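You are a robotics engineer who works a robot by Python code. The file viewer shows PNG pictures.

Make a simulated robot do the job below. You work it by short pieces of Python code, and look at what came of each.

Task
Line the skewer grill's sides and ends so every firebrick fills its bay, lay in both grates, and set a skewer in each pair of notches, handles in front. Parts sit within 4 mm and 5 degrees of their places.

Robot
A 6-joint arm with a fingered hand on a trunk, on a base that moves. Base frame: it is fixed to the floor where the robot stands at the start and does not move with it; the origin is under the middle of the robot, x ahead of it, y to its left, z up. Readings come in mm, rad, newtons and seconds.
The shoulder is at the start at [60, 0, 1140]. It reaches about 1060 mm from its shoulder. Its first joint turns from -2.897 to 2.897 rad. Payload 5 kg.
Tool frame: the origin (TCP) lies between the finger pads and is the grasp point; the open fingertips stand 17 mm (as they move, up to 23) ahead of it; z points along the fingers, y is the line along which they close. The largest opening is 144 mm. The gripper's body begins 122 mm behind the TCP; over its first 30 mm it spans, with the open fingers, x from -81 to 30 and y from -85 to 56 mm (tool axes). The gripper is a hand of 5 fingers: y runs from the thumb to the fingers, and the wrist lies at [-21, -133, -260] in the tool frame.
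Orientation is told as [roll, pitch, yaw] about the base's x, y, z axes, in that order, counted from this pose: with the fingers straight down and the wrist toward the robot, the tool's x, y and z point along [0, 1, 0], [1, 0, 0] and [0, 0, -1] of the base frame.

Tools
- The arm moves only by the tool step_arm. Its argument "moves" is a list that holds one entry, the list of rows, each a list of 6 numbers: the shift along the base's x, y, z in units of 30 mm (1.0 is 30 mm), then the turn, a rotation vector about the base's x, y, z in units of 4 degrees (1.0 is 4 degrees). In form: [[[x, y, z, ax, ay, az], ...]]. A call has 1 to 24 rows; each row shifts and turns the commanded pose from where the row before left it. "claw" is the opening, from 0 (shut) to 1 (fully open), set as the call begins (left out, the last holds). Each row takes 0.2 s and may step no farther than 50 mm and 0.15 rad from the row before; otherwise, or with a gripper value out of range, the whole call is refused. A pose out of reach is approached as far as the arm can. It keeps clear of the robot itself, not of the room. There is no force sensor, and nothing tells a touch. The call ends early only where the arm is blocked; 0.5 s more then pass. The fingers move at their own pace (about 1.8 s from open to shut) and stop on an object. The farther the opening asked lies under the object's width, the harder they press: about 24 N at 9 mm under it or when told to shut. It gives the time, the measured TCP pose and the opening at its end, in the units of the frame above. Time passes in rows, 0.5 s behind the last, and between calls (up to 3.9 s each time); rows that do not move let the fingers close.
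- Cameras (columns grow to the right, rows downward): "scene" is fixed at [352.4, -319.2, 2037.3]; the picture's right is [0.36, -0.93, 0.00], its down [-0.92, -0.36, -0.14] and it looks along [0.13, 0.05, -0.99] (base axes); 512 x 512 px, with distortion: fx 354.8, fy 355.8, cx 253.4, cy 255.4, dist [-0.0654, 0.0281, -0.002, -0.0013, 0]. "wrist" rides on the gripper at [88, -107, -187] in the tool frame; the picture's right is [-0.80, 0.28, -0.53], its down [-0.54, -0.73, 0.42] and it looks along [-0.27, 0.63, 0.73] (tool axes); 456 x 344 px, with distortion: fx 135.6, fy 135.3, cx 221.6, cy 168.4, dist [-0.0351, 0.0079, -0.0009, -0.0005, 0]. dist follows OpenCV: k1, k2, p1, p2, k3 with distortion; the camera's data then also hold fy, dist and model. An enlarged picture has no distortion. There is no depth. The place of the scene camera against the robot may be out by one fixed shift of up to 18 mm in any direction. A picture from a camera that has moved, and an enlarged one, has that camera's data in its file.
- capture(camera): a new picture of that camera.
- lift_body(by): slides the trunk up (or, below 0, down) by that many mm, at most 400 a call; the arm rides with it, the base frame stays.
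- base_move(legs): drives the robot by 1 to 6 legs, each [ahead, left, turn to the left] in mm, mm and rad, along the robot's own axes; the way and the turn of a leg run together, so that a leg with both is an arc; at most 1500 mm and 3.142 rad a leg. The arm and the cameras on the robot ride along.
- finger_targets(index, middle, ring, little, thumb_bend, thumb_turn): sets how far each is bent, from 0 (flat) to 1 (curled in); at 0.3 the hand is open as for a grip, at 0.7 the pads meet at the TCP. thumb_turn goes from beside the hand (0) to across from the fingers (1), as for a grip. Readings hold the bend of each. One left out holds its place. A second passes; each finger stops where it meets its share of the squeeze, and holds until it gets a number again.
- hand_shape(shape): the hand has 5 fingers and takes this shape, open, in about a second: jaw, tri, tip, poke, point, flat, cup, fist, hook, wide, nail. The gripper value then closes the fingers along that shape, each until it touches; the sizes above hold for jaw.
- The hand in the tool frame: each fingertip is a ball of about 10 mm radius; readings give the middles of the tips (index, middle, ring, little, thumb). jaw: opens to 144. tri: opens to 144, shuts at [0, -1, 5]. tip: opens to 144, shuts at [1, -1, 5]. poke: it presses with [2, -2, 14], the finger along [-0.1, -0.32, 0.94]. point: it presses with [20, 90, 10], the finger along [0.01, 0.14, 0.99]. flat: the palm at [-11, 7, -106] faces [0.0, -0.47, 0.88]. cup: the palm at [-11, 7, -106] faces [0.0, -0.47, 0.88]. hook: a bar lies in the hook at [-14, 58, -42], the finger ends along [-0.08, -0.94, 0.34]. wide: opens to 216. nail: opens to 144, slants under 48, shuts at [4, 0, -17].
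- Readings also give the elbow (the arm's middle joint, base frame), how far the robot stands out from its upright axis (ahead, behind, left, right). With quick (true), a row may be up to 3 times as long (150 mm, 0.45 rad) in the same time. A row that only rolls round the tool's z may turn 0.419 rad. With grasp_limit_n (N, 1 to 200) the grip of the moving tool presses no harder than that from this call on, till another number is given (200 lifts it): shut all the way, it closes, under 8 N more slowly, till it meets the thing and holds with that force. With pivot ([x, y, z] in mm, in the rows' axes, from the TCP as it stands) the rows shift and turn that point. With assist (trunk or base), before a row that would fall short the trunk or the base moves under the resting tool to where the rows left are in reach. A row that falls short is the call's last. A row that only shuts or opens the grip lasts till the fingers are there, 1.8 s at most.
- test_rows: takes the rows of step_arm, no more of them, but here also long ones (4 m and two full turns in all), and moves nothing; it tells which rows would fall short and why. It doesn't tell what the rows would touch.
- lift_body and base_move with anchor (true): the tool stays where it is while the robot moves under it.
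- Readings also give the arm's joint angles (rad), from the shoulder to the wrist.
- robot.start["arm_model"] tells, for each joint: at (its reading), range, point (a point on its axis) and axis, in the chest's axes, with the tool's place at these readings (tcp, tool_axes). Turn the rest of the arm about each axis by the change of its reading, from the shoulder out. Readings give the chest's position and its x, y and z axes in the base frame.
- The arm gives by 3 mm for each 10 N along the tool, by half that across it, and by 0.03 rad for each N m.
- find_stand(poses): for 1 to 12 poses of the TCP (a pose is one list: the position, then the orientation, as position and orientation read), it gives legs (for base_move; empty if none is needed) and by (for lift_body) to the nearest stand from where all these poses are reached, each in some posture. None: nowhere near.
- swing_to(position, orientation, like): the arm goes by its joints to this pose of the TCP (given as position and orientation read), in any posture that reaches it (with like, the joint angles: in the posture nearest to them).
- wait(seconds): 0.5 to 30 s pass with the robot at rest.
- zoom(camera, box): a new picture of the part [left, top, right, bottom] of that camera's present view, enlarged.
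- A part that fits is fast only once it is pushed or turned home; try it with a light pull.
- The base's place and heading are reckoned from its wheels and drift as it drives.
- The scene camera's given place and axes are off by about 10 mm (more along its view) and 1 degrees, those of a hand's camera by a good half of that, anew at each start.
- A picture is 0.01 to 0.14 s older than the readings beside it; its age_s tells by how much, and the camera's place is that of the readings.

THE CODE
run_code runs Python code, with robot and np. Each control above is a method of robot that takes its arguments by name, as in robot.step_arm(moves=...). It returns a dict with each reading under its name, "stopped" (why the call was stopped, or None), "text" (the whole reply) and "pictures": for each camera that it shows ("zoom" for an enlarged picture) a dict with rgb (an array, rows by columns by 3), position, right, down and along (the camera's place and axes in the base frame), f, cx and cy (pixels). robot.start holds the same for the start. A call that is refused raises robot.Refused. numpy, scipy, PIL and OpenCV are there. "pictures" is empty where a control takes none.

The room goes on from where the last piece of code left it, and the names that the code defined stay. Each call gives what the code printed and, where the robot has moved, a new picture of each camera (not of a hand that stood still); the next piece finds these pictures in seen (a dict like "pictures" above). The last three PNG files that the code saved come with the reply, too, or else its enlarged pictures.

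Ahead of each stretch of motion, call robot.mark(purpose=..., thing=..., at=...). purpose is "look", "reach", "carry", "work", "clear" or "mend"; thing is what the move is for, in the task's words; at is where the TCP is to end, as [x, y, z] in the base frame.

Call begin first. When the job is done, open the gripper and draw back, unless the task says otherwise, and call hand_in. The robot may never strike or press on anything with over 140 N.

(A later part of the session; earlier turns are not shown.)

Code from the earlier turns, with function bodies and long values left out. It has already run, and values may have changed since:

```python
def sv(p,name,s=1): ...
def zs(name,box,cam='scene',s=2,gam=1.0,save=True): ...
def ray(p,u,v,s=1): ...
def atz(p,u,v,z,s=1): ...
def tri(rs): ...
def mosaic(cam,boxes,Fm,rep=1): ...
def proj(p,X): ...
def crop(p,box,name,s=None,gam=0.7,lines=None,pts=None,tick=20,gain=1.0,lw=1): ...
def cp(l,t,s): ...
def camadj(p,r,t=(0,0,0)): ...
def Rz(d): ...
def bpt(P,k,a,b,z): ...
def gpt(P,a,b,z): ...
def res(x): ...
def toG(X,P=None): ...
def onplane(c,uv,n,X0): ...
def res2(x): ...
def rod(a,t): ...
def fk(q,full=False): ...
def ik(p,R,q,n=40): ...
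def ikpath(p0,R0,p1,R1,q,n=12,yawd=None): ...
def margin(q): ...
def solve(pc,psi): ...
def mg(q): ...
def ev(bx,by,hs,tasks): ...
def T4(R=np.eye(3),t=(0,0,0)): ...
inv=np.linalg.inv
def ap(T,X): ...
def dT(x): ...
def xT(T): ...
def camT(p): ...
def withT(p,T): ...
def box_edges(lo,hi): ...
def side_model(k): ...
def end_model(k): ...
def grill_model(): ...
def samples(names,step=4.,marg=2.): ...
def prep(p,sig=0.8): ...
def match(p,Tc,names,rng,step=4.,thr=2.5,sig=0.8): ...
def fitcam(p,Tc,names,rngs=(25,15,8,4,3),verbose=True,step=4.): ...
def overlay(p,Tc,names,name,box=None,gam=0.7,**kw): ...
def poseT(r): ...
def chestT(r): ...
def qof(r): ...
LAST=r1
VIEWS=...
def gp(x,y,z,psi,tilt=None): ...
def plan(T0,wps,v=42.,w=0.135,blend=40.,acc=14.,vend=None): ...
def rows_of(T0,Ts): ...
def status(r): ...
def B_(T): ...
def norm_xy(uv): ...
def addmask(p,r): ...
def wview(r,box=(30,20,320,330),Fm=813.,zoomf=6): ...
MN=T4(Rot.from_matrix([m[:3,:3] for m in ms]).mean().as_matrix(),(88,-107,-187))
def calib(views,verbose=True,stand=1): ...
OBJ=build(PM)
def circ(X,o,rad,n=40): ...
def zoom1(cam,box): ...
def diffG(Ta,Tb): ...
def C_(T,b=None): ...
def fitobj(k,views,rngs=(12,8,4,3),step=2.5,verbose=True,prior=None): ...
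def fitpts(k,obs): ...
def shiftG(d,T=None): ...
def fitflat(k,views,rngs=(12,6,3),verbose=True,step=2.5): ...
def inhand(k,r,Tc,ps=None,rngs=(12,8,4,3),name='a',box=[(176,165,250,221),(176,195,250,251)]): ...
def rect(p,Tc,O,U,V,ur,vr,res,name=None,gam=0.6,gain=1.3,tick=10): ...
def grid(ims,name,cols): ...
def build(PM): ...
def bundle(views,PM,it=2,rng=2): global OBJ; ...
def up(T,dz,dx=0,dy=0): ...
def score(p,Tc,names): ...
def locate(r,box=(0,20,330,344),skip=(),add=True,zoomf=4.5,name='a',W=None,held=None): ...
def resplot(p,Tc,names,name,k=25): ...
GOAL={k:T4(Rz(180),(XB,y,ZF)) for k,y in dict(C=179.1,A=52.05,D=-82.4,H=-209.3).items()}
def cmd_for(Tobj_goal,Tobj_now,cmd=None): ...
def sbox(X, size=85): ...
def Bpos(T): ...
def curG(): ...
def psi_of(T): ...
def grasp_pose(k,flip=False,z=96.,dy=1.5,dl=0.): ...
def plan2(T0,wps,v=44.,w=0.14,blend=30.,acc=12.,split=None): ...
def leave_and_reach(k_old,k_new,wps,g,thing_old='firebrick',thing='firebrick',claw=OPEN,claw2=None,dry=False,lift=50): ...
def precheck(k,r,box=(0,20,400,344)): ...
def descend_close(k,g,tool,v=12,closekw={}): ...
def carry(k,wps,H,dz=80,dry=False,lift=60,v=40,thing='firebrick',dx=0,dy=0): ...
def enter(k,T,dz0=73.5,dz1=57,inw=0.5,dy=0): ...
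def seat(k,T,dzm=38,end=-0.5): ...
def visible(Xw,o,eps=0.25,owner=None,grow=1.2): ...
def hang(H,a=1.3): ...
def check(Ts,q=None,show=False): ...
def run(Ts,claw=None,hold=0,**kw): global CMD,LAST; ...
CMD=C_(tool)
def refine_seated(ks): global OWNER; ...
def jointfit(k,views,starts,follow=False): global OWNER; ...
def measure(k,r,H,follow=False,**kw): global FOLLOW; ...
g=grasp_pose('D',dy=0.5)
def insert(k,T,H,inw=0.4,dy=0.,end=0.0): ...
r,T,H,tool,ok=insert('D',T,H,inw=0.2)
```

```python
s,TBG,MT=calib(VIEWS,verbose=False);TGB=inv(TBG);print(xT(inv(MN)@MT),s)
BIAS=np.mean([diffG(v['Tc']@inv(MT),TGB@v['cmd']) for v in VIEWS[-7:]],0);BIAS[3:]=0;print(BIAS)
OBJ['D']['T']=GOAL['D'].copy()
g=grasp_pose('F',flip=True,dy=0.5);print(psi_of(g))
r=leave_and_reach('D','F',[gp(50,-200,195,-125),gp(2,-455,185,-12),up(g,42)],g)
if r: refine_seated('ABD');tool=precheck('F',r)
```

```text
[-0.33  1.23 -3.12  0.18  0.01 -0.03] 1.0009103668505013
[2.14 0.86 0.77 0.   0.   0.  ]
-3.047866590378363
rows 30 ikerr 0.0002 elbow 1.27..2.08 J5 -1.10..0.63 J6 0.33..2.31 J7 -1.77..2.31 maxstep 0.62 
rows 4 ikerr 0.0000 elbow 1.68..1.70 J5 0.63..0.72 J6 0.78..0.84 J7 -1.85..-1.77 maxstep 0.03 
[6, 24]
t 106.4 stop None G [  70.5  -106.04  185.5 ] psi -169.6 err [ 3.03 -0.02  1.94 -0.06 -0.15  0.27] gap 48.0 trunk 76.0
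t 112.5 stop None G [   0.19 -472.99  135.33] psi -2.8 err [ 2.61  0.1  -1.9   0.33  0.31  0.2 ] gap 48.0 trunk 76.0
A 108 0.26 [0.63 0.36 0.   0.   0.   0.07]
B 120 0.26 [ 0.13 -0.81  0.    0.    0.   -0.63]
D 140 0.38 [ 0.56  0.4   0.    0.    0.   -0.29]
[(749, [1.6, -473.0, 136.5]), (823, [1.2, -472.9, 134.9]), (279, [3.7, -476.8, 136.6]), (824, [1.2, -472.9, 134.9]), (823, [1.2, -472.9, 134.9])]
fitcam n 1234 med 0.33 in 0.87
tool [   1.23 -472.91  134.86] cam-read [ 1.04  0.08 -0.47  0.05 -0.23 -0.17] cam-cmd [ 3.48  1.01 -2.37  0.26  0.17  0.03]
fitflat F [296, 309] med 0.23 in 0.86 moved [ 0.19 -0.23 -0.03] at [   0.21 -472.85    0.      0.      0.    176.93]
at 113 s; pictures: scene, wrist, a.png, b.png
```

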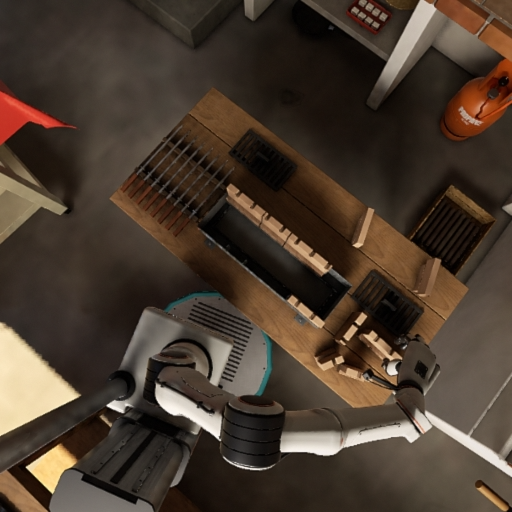

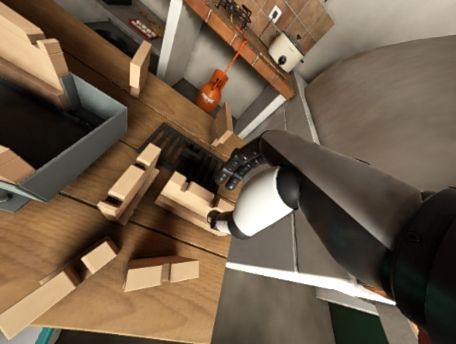

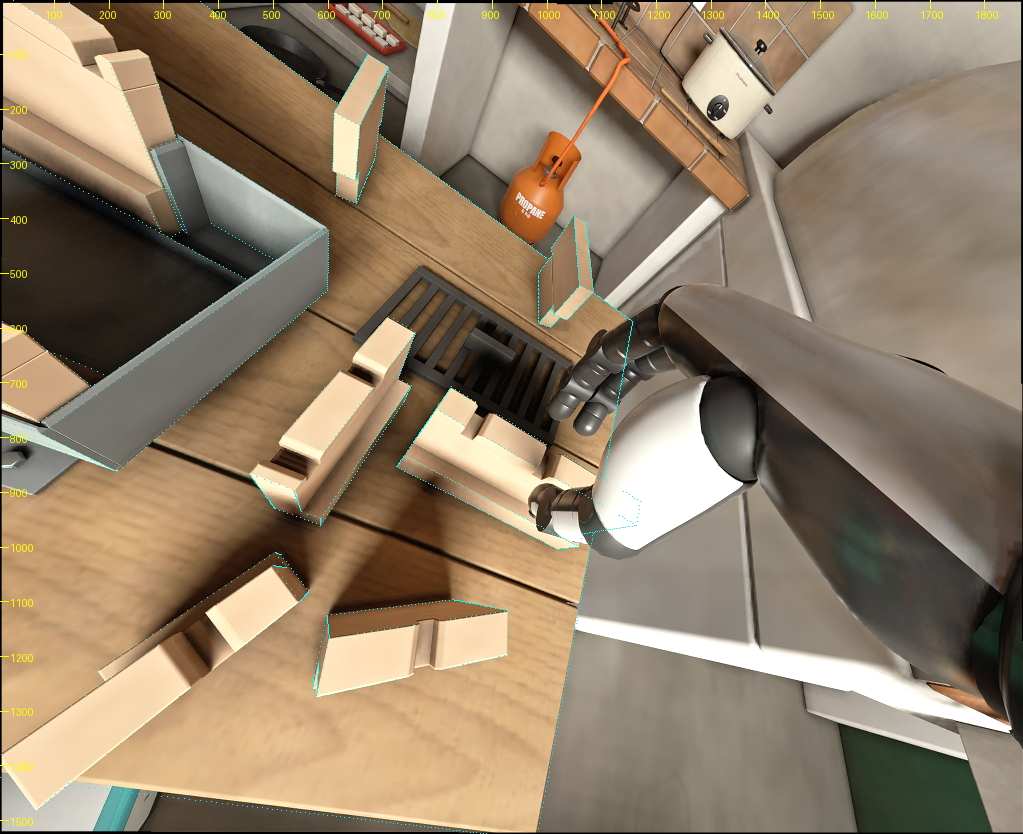

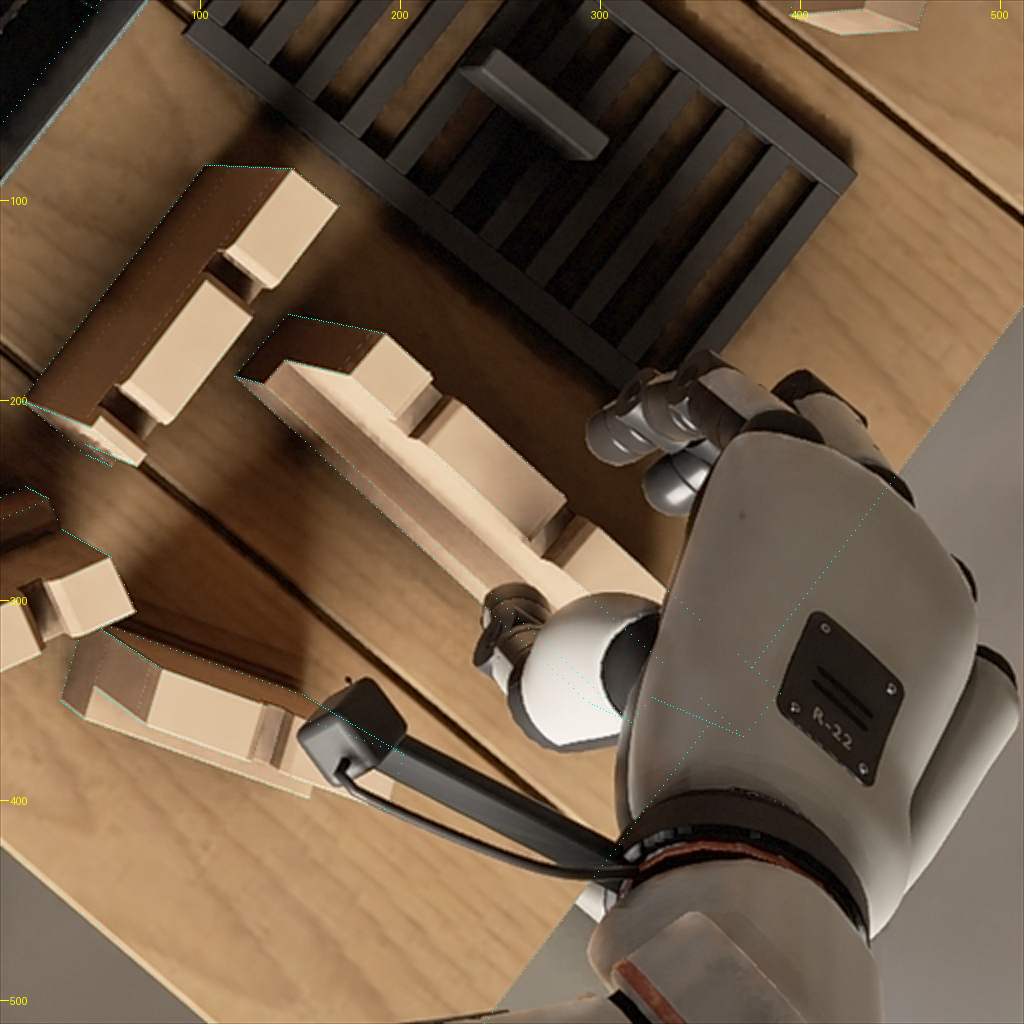

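```python
g=grasp_pose('F',flip=True,dy=0.5)
BIAS=np.array([2.3,1.0,0,0,0,0])
r,H=descend_close('F',g,tool)
if H is not None:
    H=hang(H,0.8);r=carry('F',[gp(15,-420,258,-50),gp(-25,-220,264,-115),gp(-72,-40,262,-175),gp(-74,-22,245,-180)],H,lift=140,dy=2.0)
    if r: T,H,tool=measure('F',r,H)
```

```text
t 113.9 stop None G [  -0.58 -472.06   98.83] psi -2.8 err [3.59 0.64 0.47 0.59 0.28 0.26] gap 48.0 trunk 76.0
fitflat F [298, 218] med 0.74 in 0.6 moved [ 1.    0.61 -0.9 ] at [  -0.82 -473.4     0.      0.      0.    176.03]
t 116.5 stop None G [  -0.24 -471.84   98.63] psi -2.8 err [3.99 0.74 0.27 0.69 0.23 0.26] gap 16.2 trunk 76.0
[[11.9, 16.5, 5.5], [-13.0, 17.2, 5.1], [-0.1, -18.4, 4.1]]
rows 36 ikerr 0.0002 elbow 1.64..2.02 J5 -1.12..0.71 J6 0.53..2.21 J7 -1.84..2.48 maxstep 0.37 
rows 9 ikerr 0.0002 elbow 1.89..1.95 J5 -0.66..-0.54 J6 1.76..2.01 J7 2.48..2.60 maxstep 0.03 
[18, 18]
clearance (np.float64(6.1), 'B', 35)
t 120.8 stop None G [  -2.51 -324.05  262.69] psi -81.0 err [ 4.1  -0.23  1.82  0.69 -0.23  0.15] gap 15.2 trunk 76.0
t 124.8 stop None G [-72.68 -27.63 208.99] psi -179.7 err [ 3.73  0.02 -0.21 -0.25 -0.09  0.27] gap 14.9 trunk 76.0
[(839, [-72.2, -26.8, 209.2]), (839, [-72.2, -26.8, 209.2]), (381, [-75.0, -24.0, 209.5]), (842, [-72.2, -26.8, 209.2]), (839, [-72.2, -26.8, 209.2])]
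fitcam n 1467 med 0.42 in 0.76
tool [-72.22 -26.86 209.16] cam-read [ 0.47  0.77  0.17 -0.09 -0.03 -0.05] cam-cmd [ 3.99  1.99 -0.04 -0.29 -0.2   0.21]
[([38, 52], [4.0, 4.6, 79.4]), ([38, 55], [4.3, 4.4, 79.7]), ([110, 39], [5.0, 4.5, 74.2]), ([47, 36], [-2.5, 4.4, 79.8]), ([110, 39], [5.0, 4.5, 74.2]), ([55, 38], [-2.9, 4.7, 75.4]), ([110, 39], [5.0, 4.5, 74.2])]
fitobj F [260, 116] med 0.34 in 0.9 moved [-0.    0.03  0.    0.01 -0.   -0.  ] sd [0.12 0.25 0.34 0.17 0.09 0.09]
in hand [ -2.06  -1.07 101.74  -0.68  -0.84 179.92] TO GOAL [ 4.96  4.54 74.24  0.14 -1.53  0.3 ]
at 125 s; pictures: scene, wrist, a.png, b.png
```

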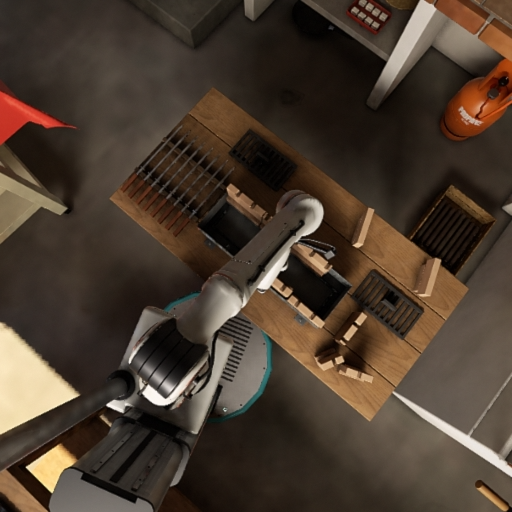

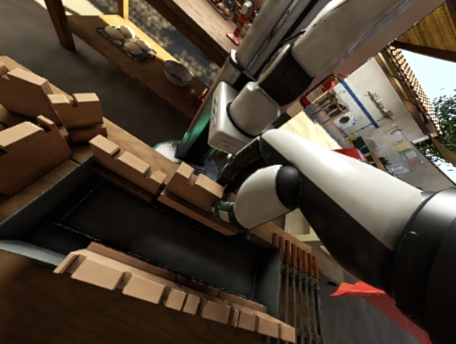

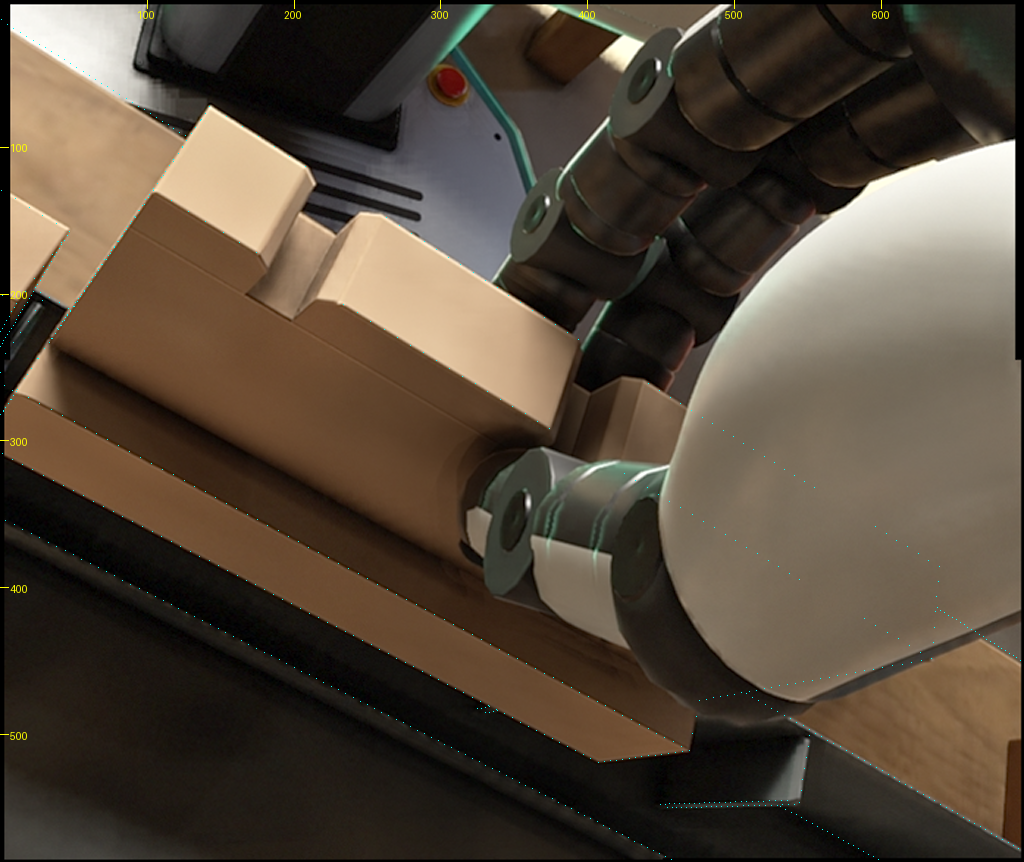

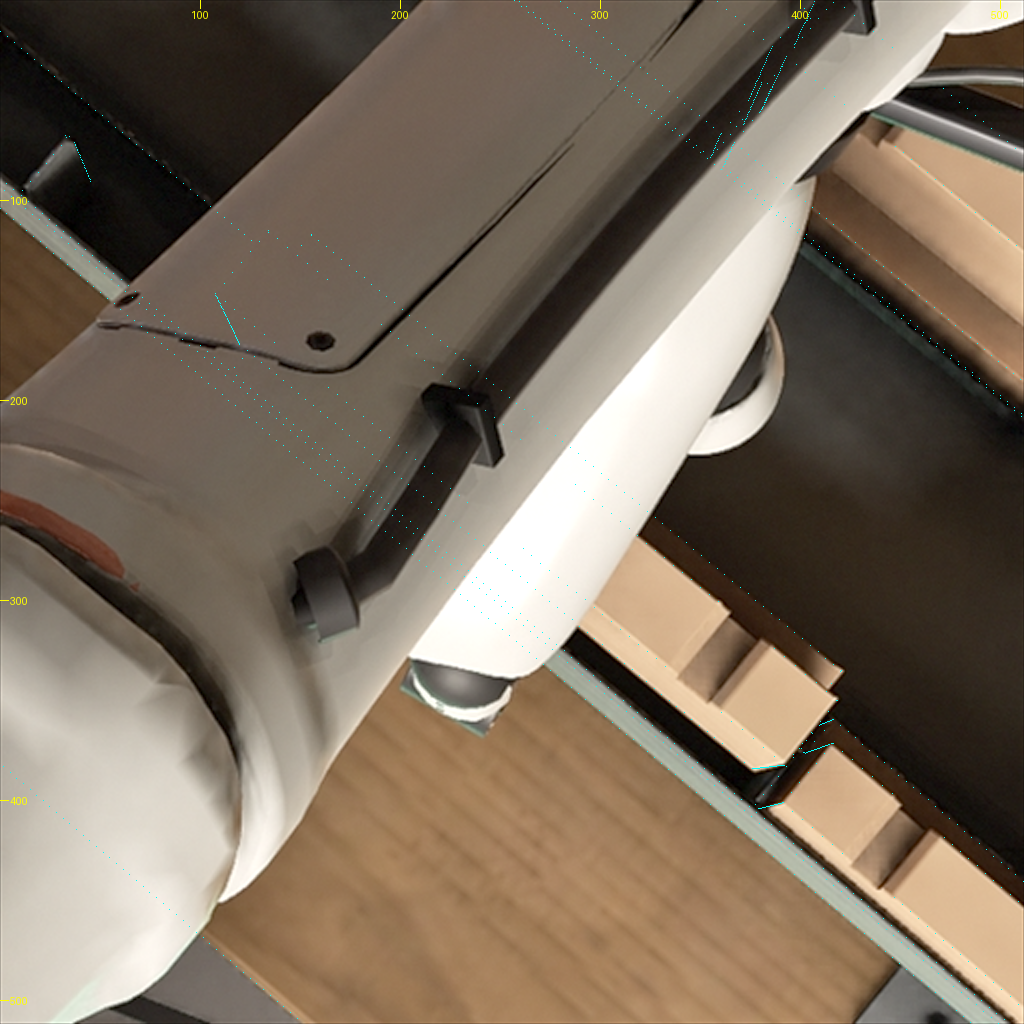

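```python
def align(k,T,dz=73.5,inw=0.3):
    n=GOAL[k][:3,0]*inw
    return run(plan(CMD,[cmd_for(up(GOAL[k],dz,n[0],n[1]),T)],v=6,acc=4))
r=align('F',T);T,H,tool=measure('F',r,H,follow=True)
d=diffG(T,GOAL['F'])
if np.abs(d[:2]).max()<2.5: r,T,H,tool,ok=insert('F',T,H,inw=0.4)
```

```text
t 126.0 stop None G [-75.25 -32.52 207.89] psi 179.8 err [ 2.96 -0.37 -0.73 -0.09 -0.24  0.05] gap 15.3 trunk 76.0
[(798, [-75.2, -31.7, 208.5]), (799, [-75.2, -31.7, 208.5]), (386, [-78.1, -28.4, 208.5]), (798, [-75.3, -31.8, 208.5]), (620, [-74.6, -31.1, 208.5])]
fitcam n 1416 med 0.44 in 0.75
tool [-75.26 -31.77 208.49] cam-read [-0.01  0.75  0.6   0.03 -0.15 -0.01] cam-cmd [ 2.91  1.35 -0.13  0.02 -0.41  0.04]
[([113, 69], [-0.2, -0.3, 74.1]), ([113, 69], [-0.2, -0.3, 74.1]), ([113, 69], [-0.2, -0.3, 74.1]), ([113, 69], [-0.2, -0.3, 74.1]), ([114, 69], [-0.2, -0.3, 74.1]), ([113, 70], [-0.2, -0.3, 74.1]), ([113, 69], [-0.2, -0.3, 74.1])]
fitobj F [253, 165] med 0.27 in 0.9 moved [ 0.01 -0.01  0.02 -0.    0.01 -0.  ] sd [0.11 0.24 0.35 0.16 0.1  0.08]
in hand [ -1.79  -1.3  101.13  -0.45  -0.76 179.82] TO GOAL [-0.16 -0.33 74.15  0.17 -0.17 -0.08]
t 127.3 stop None G [-74.44 -33.71 190.39] psi 179.8 err [ 2.33 -2.07 -1.1  -0.33 -0.58 -0.02] gap 15.3 trunk 76.0
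[(727, [-73.7, -32.6, 193.1]), (743, [-73.6, -32.2, 192.1]), (360, [-76.1, -32.2, 193.3]), (728, [-73.7, -32.6, 193.1]), (610, [-73.4, -32.4, 193.2])]
fitcam n 1290 med 0.41 in 0.76
tool [-73.64 -32.26 192.11] cam-read [ 0.8   1.44  1.72 -0.12 -0.03 -0.04] cam-cmd [ 3.67  0.23  0.62 -0.24 -0.68 -0.07]
[([122, 61], [1.7, -0.9, 57.0]), ([122, 61], [1.7, -0.9, 57.0]), ([122, 61], [1.7, -0.9, 57.0]), ([122, 61], [1.7, -0.9, 57.0]), ([122, 61], [1.7, -0.9, 57.0]), ([122, 61], [1.7, -0.9, 57.0]), ([122, 61], [1.7, -0.9, 57.0])]
fitobj F [242, 144] med 0.27 in 0.94 moved [-0. -0. -0. -0.  0.  0.] sd [0.14 0.19 0.35 0.14 0.09 0.11]
in hand [ -2.54  -1.35 101.88  -1.18  -1.11 179.82] TO GOAL [ 1.7  -0.87 57.    0.2  -0.5  -0.12]
t 129.3 stop None G [-74.97 -30.46 134.79] psi -179.7 err [ 3.26 -0.23  0.27 -0.51 -0.5   0.38] gap 15.3 trunk 76.0
[(580, [-74.4, -31.3, 135.8]), (579, [-74.4, -31.3, 135.8]), (306, [-78.2, -26.7, 135.9]), (579, [-74.5, -31.3, 135.5]), (536, [-74.7, -30.6, 135.3])]
fitcam n 1175 med 0.6 in 0.76
tool [-74.43 -31.33 135.76] cam-read [ 0.54 -0.87  0.97 -0.01  0.42 -0.01] cam-cmd [ 3.7  -0.04  1.23 -0.33 -0.22  0.38]
[([84, 41], [-0.1, -0.8, 1.1]), ([84, 41], [-0.1, -0.8, 1.1]), ([84, 41], [-0.1, -0.8, 1.1]), ([84, 41], [-0.1, -0.8, 1.1]), ([84, 41], [-0.1, -0.8, 1.1]), ([84, 41], [-0.1, -0.8, 1.1]), ([84, 41], [-0.1, -0.8, 1.1])]
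fitobj F [148, 118] med 0.11 in 0.85 moved [ 0. -0.  0. -0.  0. -0.] sd [0.15 0.24 0.34 0.15 0.13 0.1 ]
in hand [ -2.22  -2.07 101.45  -0.87  -1.56 179.78] TO GOAL [-0.09 -0.75  1.07 -0.29  0.18  0.48]
at 129 s; pictures: scene, wrist, a.png, b.png
```

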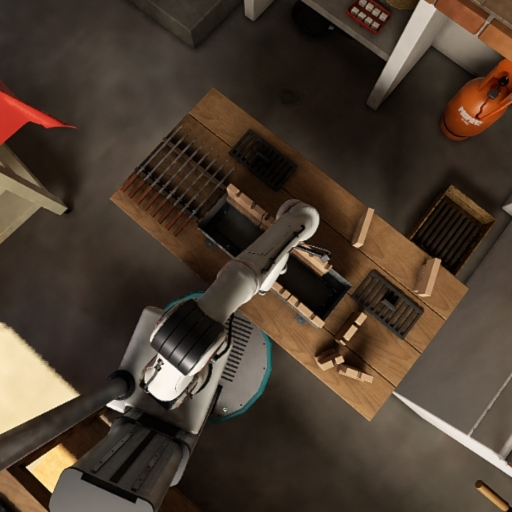

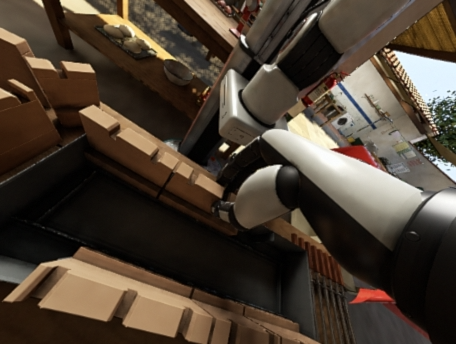

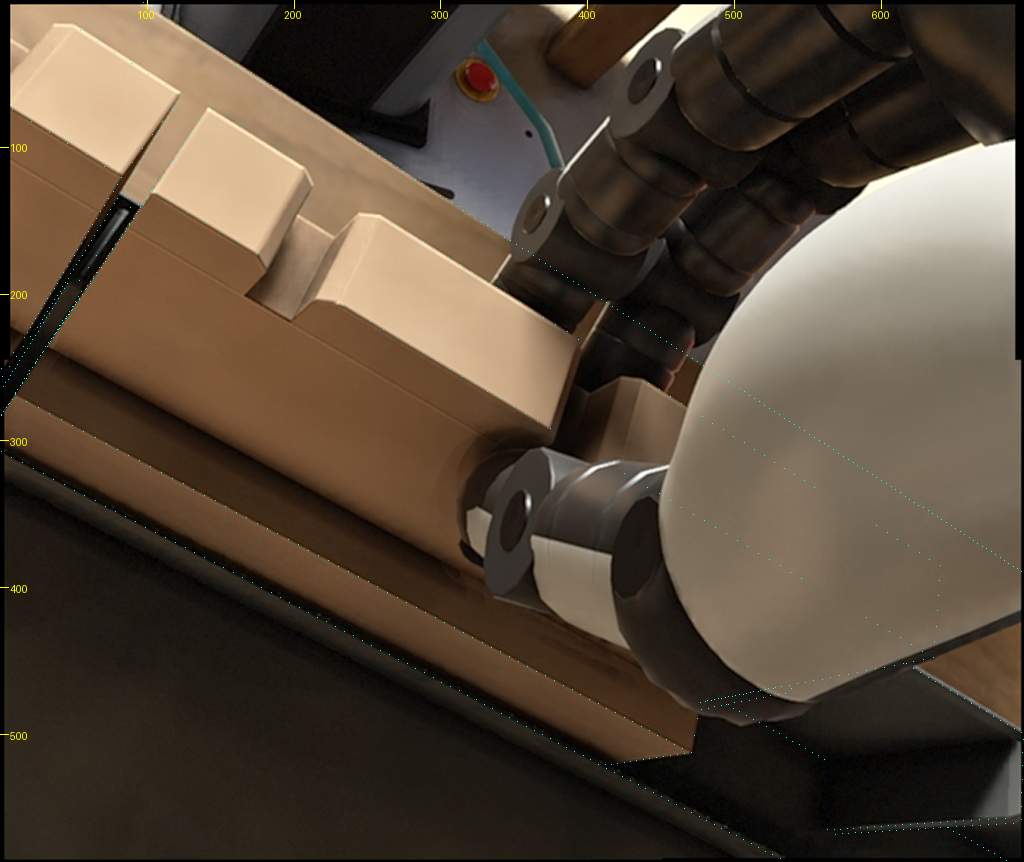

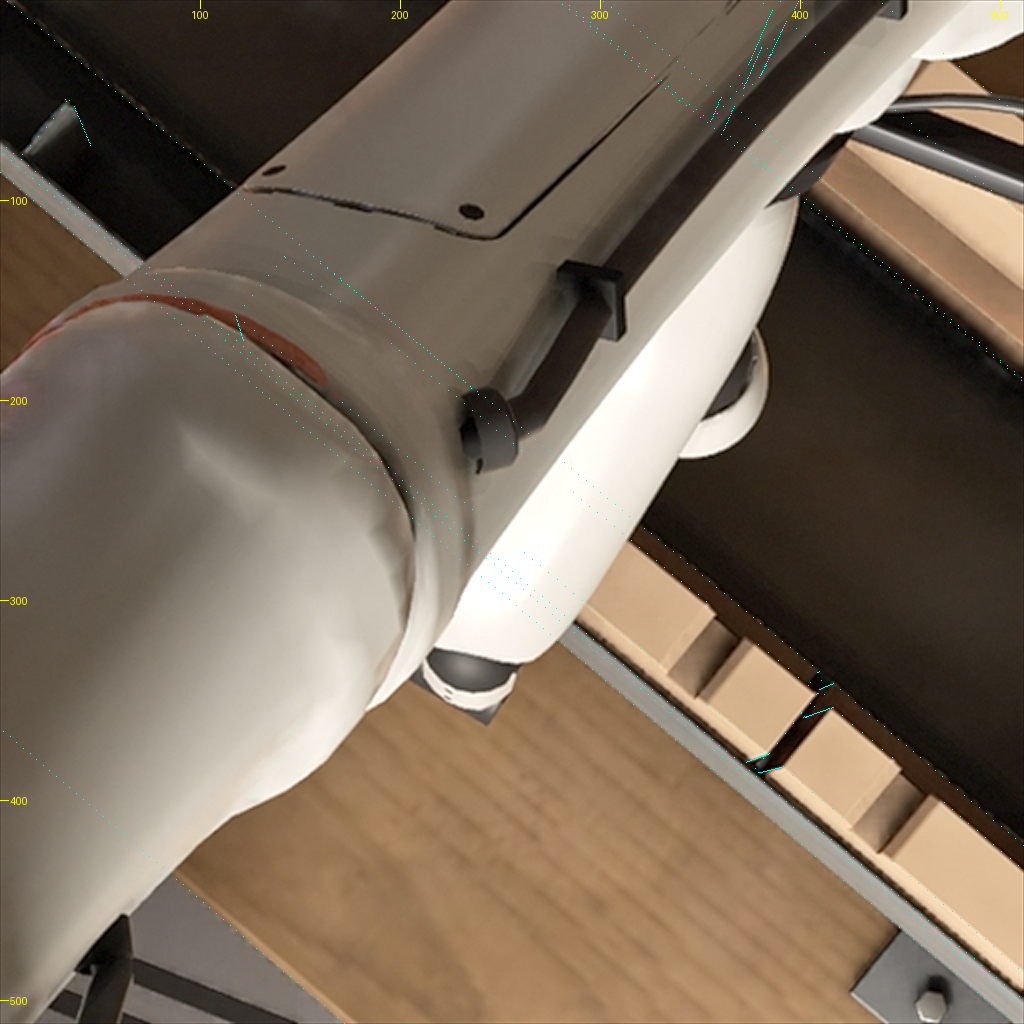

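```python
OBJ['F']['T']=GOAL['F'].copy();BIAS=np.array([3.0,0.8,0,0,0,0])
g=grasp_pose('E',dy=0.5);print(psi_of(g))
qE=solve((inv(chestT(LAST))@C_(gp(-76,194,130,0)))[:3,3],-18.7);print('seat pose',qE)
r=leave_and_reach('F','E',[gp(-40,-200,195,-135),gp(-19,-330,185,-93),up(g,42)],g)
if r: refine_seated('ACF');tool=precheck('E',r)
```

```text
-89.73892616348068
seat pose (array([-0.36, -0.13,  2.56, -1.29,  0.49,  1.58]), np.float64(8.594511882696073e-05))
rows 20 ikerr 0.0001 elbow 1.89..2.12 J5 -1.17..-0.58 J6 0.84..1.98 J7 1.52..2.59 maxstep 0.13 
rows 4 ikerr 0.0000 elbow 2.12..2.13 J5 -1.25..-1.17 J6 0.77..0.84 J7 1.61..1.76 maxstep 0.04 
[4, 16]
t 131.9 stop None G [-74.95 -35.03 180.99] psi -178.9 err [ 2.28 -0.66  1.85 -0.19 -0.58  0.15] gap 46.4 trunk 76.0
t 135.9 stop None G [ -19.57 -336.39  137.11] psi -89.6 err [ 2.39  0.62 -0.89  0.31 -0.04  0.15] gap 46.4 trunk 76.0
A 122 0.19 [-0.01  0.11  0.    0.    0.   -0.09]
C 145 0.28 [ 0.25 -0.59  0.    0.    0.    0.07]
F 133 0.39 [ 0.15 -0.24  0.    0.    0.    0.62]
[(410, [-18.9, -337.0, 137.3]), (412, [-18.9, -337.0, 137.3]), (232, [-22.2, -338.2, 137.1]), (414, [-19.0, -337.1, 137.2]), (341, [-19.7, -337.2, 136.4])]
fitcam n 686 med 0.36 in 0.81
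tool [ -19.05 -337.08  137.24] cam-read [ 0.52 -0.68  0.13 -0.13 -0.33  0.01] cam-cmd [ 2.59  0.67 -0.76  0.18 -0.27  0.15]
fitflat E [211, 164] med 0.52 in 0.69 moved [0.29 0.08 0.19] at [ -18.55 -337.74    0.      0.      0.    -89.55]
at 136 s; pictures: scene, wrist, a.png, b.png
```

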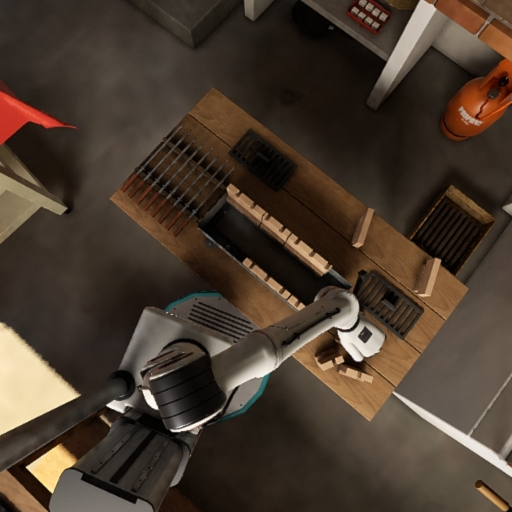

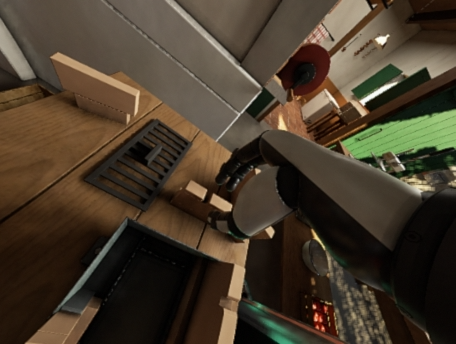

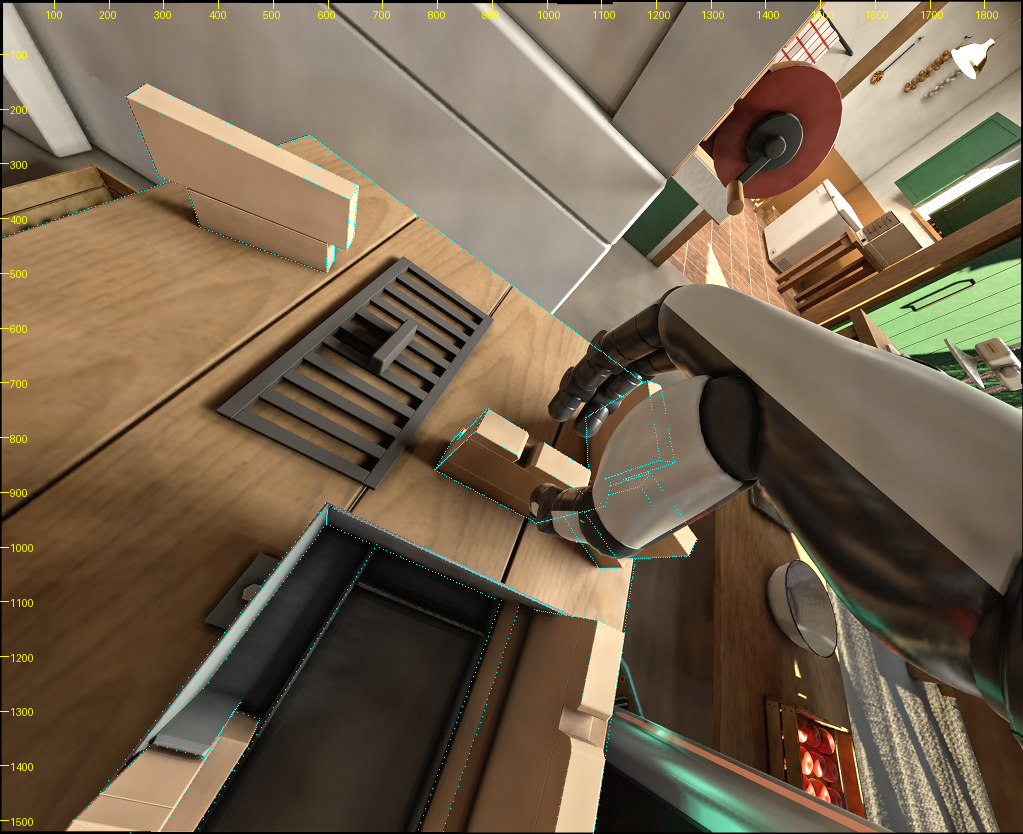

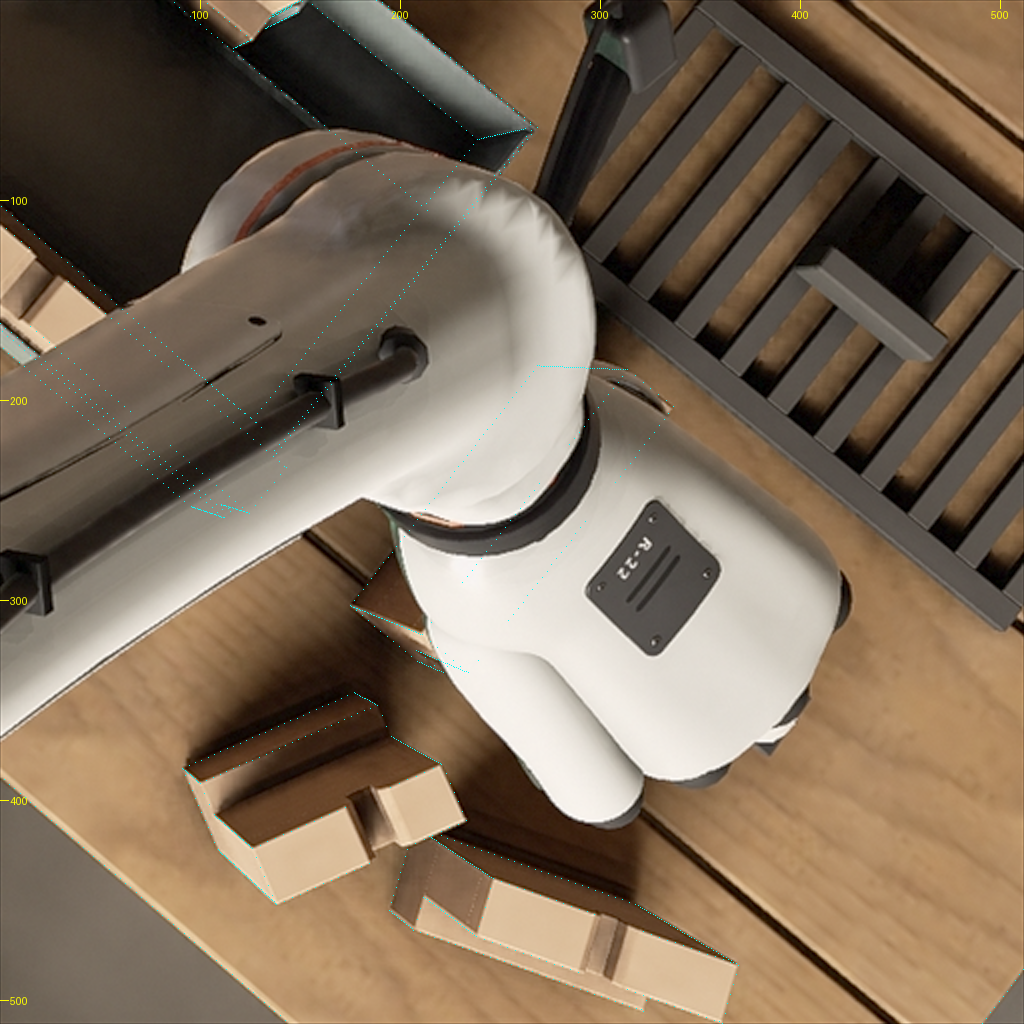

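```python
OBJ['E']['T']=T4(Rz(-89.7),(-18.6,-337.5,0))
g=grasp_pose('E',dy=0.5,z=95.)@dT([0,0,0,0,-10,0]);H=inv(g)@OBJ['E']['T']
print(solve((inv(chestT(LAST))@C_(GOAL['E']@inv(H)))[:3,3],-18.7))
def gpt(x,y,z,psi,a): return gp(x,y,z,psi,(0,a,0))
r,H=descend_close('E',g,tool,v=10)
if H is not None:
    H=hang(H,1.6);r=carry('E',[gpt(0,-220,262,-85,-10),gpt(10,60,262,-35,-10),gpt(-50,195,255,-3,-10)],H,lift=150)
    if r: T,H,tool=measure('E',r,H)
```

```text
(array([-0.35, -0.11,  2.56, -1.31,  0.49,  1.61]), np.float64(8.76607589498235e-05))
t 137.6 stop None G [ -17.27 -337.38   95.6 ] psi -90.0 err [ 3.64 -0.93 -0.6   0.61 -0.15 -0.18] gap 46.4 trunk 76.0
fitflat E [220, 171] med 0.94 in 0.51 moved [-0.13 -1.65  0.33] at [ -20.25 -337.38    0.      0.      0.    -89.37]
t 139.7 stop None G [ -17.17 -337.66   95.8 ] psi -89.9 err [ 3.64 -1.23 -0.4   0.52 -0.24 -0.06] gap 15.0 trunk 76.0
[[12.2, 16.0, 6.4], [-13.4, 16.7, 5.4], [-0.6, -20.1, 3.9]]
rows 23 ikerr 0.0001 elbow 1.90..2.42 J5 -1.20..-1.06 J6 0.89..1.40 J7 0.97..1.50 maxstep 0.10 
rows 9 ikerr 0.0000 elbow 2.42..2.49 J5 -1.37..-1.15 J6 0.74..0.89 J7 1.15..1.53 maxstep 0.05 
[23]
clearance (np.float64(10.8), 'grill', 22)
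t 145.4 stop None G [-77.1  192.22 207.68] psi 0.1 err [ 0.41 -1.39 -0.5  -0.05  0.57  0.07] gap 14.0 trunk 76.0
[(1071, [-76.8, 192.3, 207.4]), (1071, [-76.8, 192.3, 207.4]), (832, [-76.6, 192.2, 207.7]), (1071, [-76.8, 192.3, 207.4]), (1071, [-76.8, 192.3, 207.4])]
fitcam n 1502 med 0.28 in 0.91
tool [-76.75 192.27 207.44] cam-read [ 0.35  0.05 -0.24 -0.02 -0.11  0.  ] cam-cmd [ 1.18 -1.13 -0.74 -0.26  0.41  0.07]
[([14, 49], [-2.1, -3.9, 77.9]), ([32, 48], [-2.6, -5.2, 75.8]), ([83, 58], [-3.0, -3.9, 76.8]), ([83, 56], [-3.2, -3.8, 77.4]), ([13, 47], [-2.3, -3.7, 78.7]), ([84, 59], [-3.0, -3.9, 76.9]), ([53, 55], [-3.3, -4.0, 77.6])]
fitobj E [167, 171] med 0.27 in 0.87 moved [ 0.01  0.02 -0.04  0.05  0.02 -0.  ] sd [0.16 0.23 0.44 0.15 0.12 0.15]
in hand [15.4  -2.61 96.18  0.3  10.21 -1.51] TO GOAL [-2.99 -3.9  76.83 -0.06 -0.75  1.55]
at 145 s; pictures: scene, wrist, a.png, b.png
```

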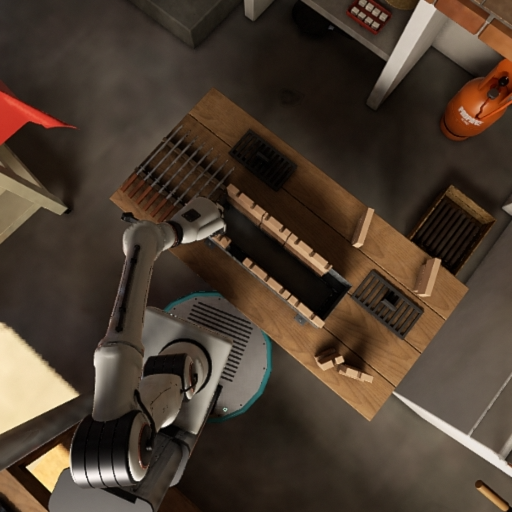

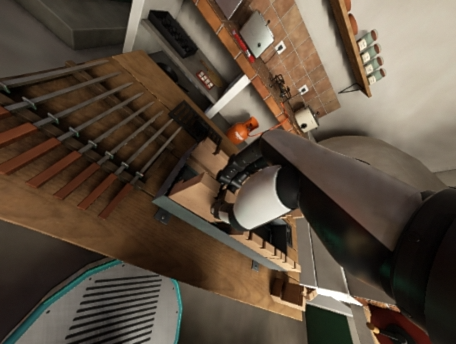

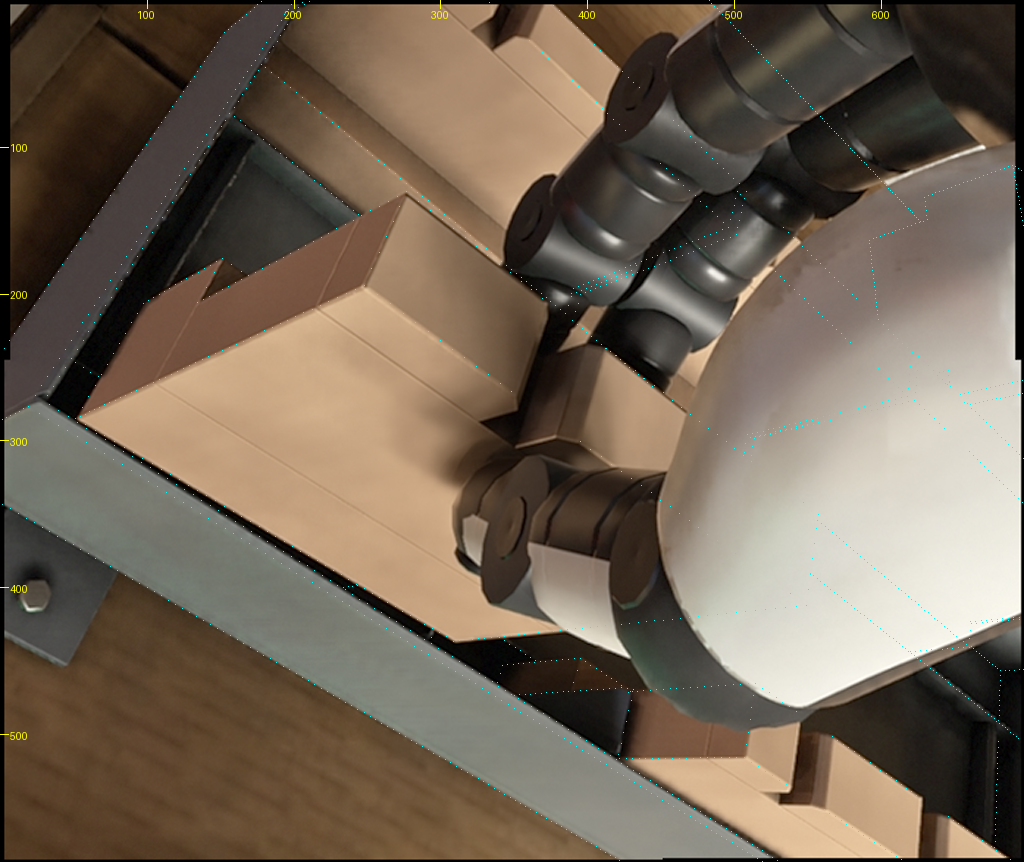

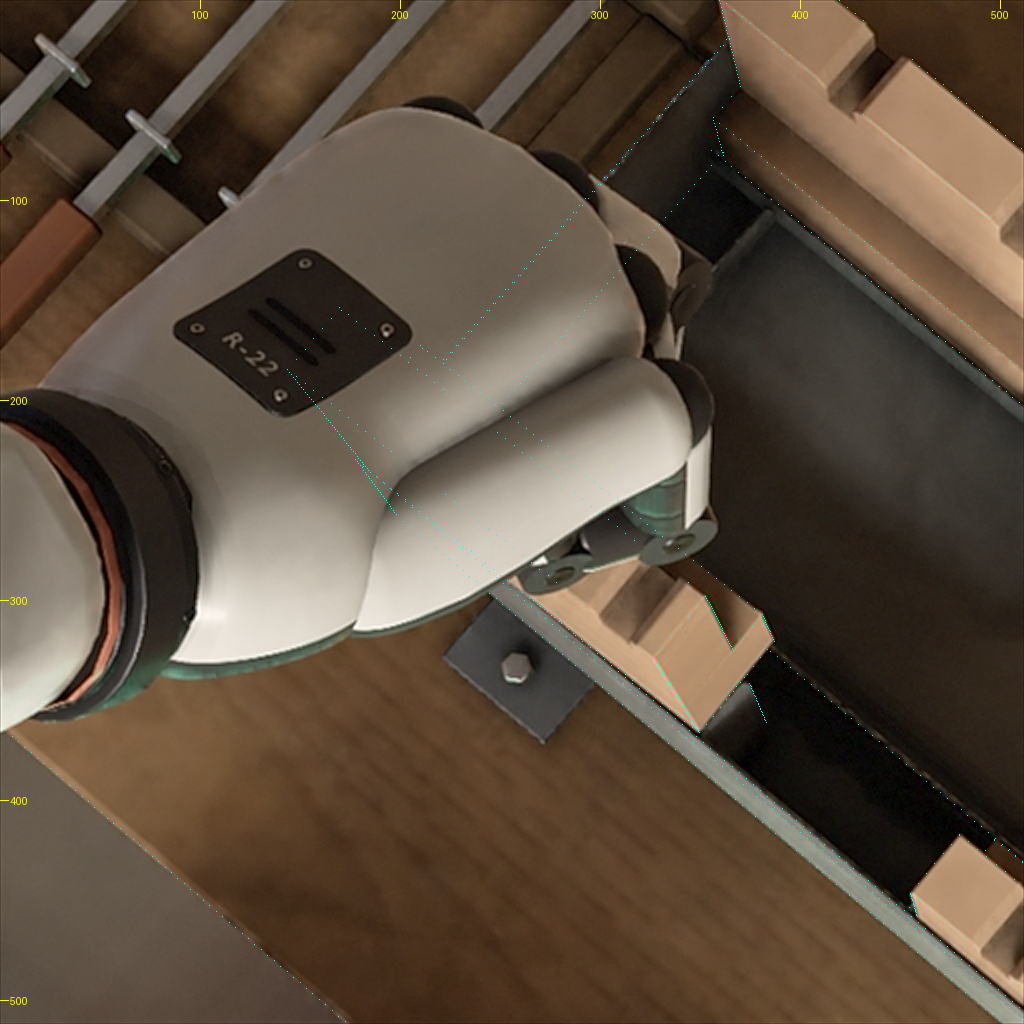

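```python
r=align('E',T);T,H,tool=measure('E',r,H,follow=True)
d=diffG(T,GOAL['E'])
if np.abs(d[:2]).max()<2.5: r,T,H,tool,ok=insert('E',T,H,inw=0.4)
```

```text
t 146.1 stop None G [-71.76 198.89 205.98] psi -1.6 err [ 1.98  1.13  1.12  0.26  0.39 -0.03] gap 13.9 trunk 76.0
[(1169, [-70.9, 197.3, 205.2]), (1169, [-70.9, 197.3, 205.2]), (590, [-68.3, 197.6, 207.6]), (1169, [-70.9, 197.3, 205.2]), (1169, [-70.9, 197.3, 205.2])]
fitcam n 1570 med 0.24 in 0.92
tool [-70.95 197.34 205.16] cam-read [ 0.82 -1.55 -0.82  0.2  -0.06  0.07] cam-cmd [2.33 0.15 0.3  0.32 0.39 0.03]
[([84, 53], [1.9, 2.4, 74.4]), ([85, 53], [1.9, 2.4, 74.4]), ([84, 53], [1.9, 2.4, 74.4]), ([85, 53], [1.9, 2.4, 74.5]), ([85, 53], [1.9, 2.4, 74.4]), ([47, 18], [-2.7, 5.4, 70.2]), ([85, 53], [1.9, 2.4, 74.5])]
fitobj E [171, 175] med 0.3 in 0.83 moved [ 0. -0. -0.  0. -0. -0.] sd [0.18 0.22 0.48 0.15 0.12 0.15]
in hand [15.54 -2.22 96.25  0.1  10.32 -1.35] TO GOAL [ 1.93  2.39 74.45  0.67 -0.24 -0.18]
t 147.2 stop None G [-71.37 197.98 188.38] psi -1.6 err [ 3.53  0.97  0.98  0.4   0.28 -0.22] gap 14.3 trunk 76.0
[(1066, [-71.3, 196.8, 188.4]), (1066, [-71.3, 196.8, 188.4]), (1066, [-71.3, 196.8, 188.4]), (1066, [-71.3, 196.8, 188.4]), (1066, [-71.3, 196.8, 188.4])]
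fitcam n 1481 med 0.28 in 0.92
tool [-71.35 196.85 188.38] cam-read [ 0.02 -1.14  0.   -0.09 -0.08  0.03] cam-cmd [ 3.05  0.91  0.98  0.19  0.32 -0.2 ]
[([55, 54], [1.4, 0.1, 58.3]), ([55, 54], [1.4, 0.1, 58.3]), ([55, 54], [1.4, 0.1, 58.3]), ([55, 55], [1.4, 0.1, 58.4]), ([55, 54], [1.4, 0.1, 58.3]), ([55, 54], [1.4, 0.1, 58.3]), ([55, 55], [1.4, 0.1, 58.4])]
fitobj E [114, 160] med 0.23 in 0.79 moved [ 0. -0.  0. -0. -0. -0.] sd [0.2  0.28 0.64 0.17 0.16 0.21]
in hand [15.03 -2.01 95.67 -0.14 10.13 -0.88] TO GOAL [ 1.44  0.14 58.35 -0.31 -0.36 -0.68]
t 149.1 stop None G [-71.36 196.24 130.98] psi -0.4 err [ 4.   -0.33  1.92  0.41  0.39  0.25] gap 14.3 trunk 76.0
[(969, [-71.4, 196.7, 130.5]), (970, [-71.4, 196.7, 130.5]), (363, [-69.8, 196.2, 130.3]), (969, [-71.4, 196.7, 130.5]), (970, [-71.4, 196.7, 130.5])]
fitcam n 1419 med 0.34 in 0.91
tool [-71.42 196.74 130.49] cam-read [-0.06  0.5  -0.48 -0.2  -0.15 -0.04] cam-cmd [3.84 1.48 1.44 0.07 0.34 0.21]
[([23, 34], [0.7, 0.5, 1.1]), ([18, 38], [0.6, 1.7, 2.0]), ([24, 15], [-0.3, 1.5, -5.2]), ([18, 38], [0.5, 1.8, 2.1]), ([18, 38], [0.6, 1.7, 2.0]), ([16, 38], [0.5, 1.8, 2.1]), ([24, 35], [0.8, 0.9, 0.5])]
fitobj E [54, 108] med 0.42 in 0.76 moved [-0.09  0.17  0.08  0.06  0.04  0.1 ] sd [0.52 1.06 0.68 0.52 0.34 0.34]
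in hand [15.73 -2.1  95.4  -0.5  10.29 -1.12] TO GOAL [ 0.68  1.05  0.62  0.03 -0.32  0.68]
at 149 s; pictures: scene, wrist, a.png, b.png
```

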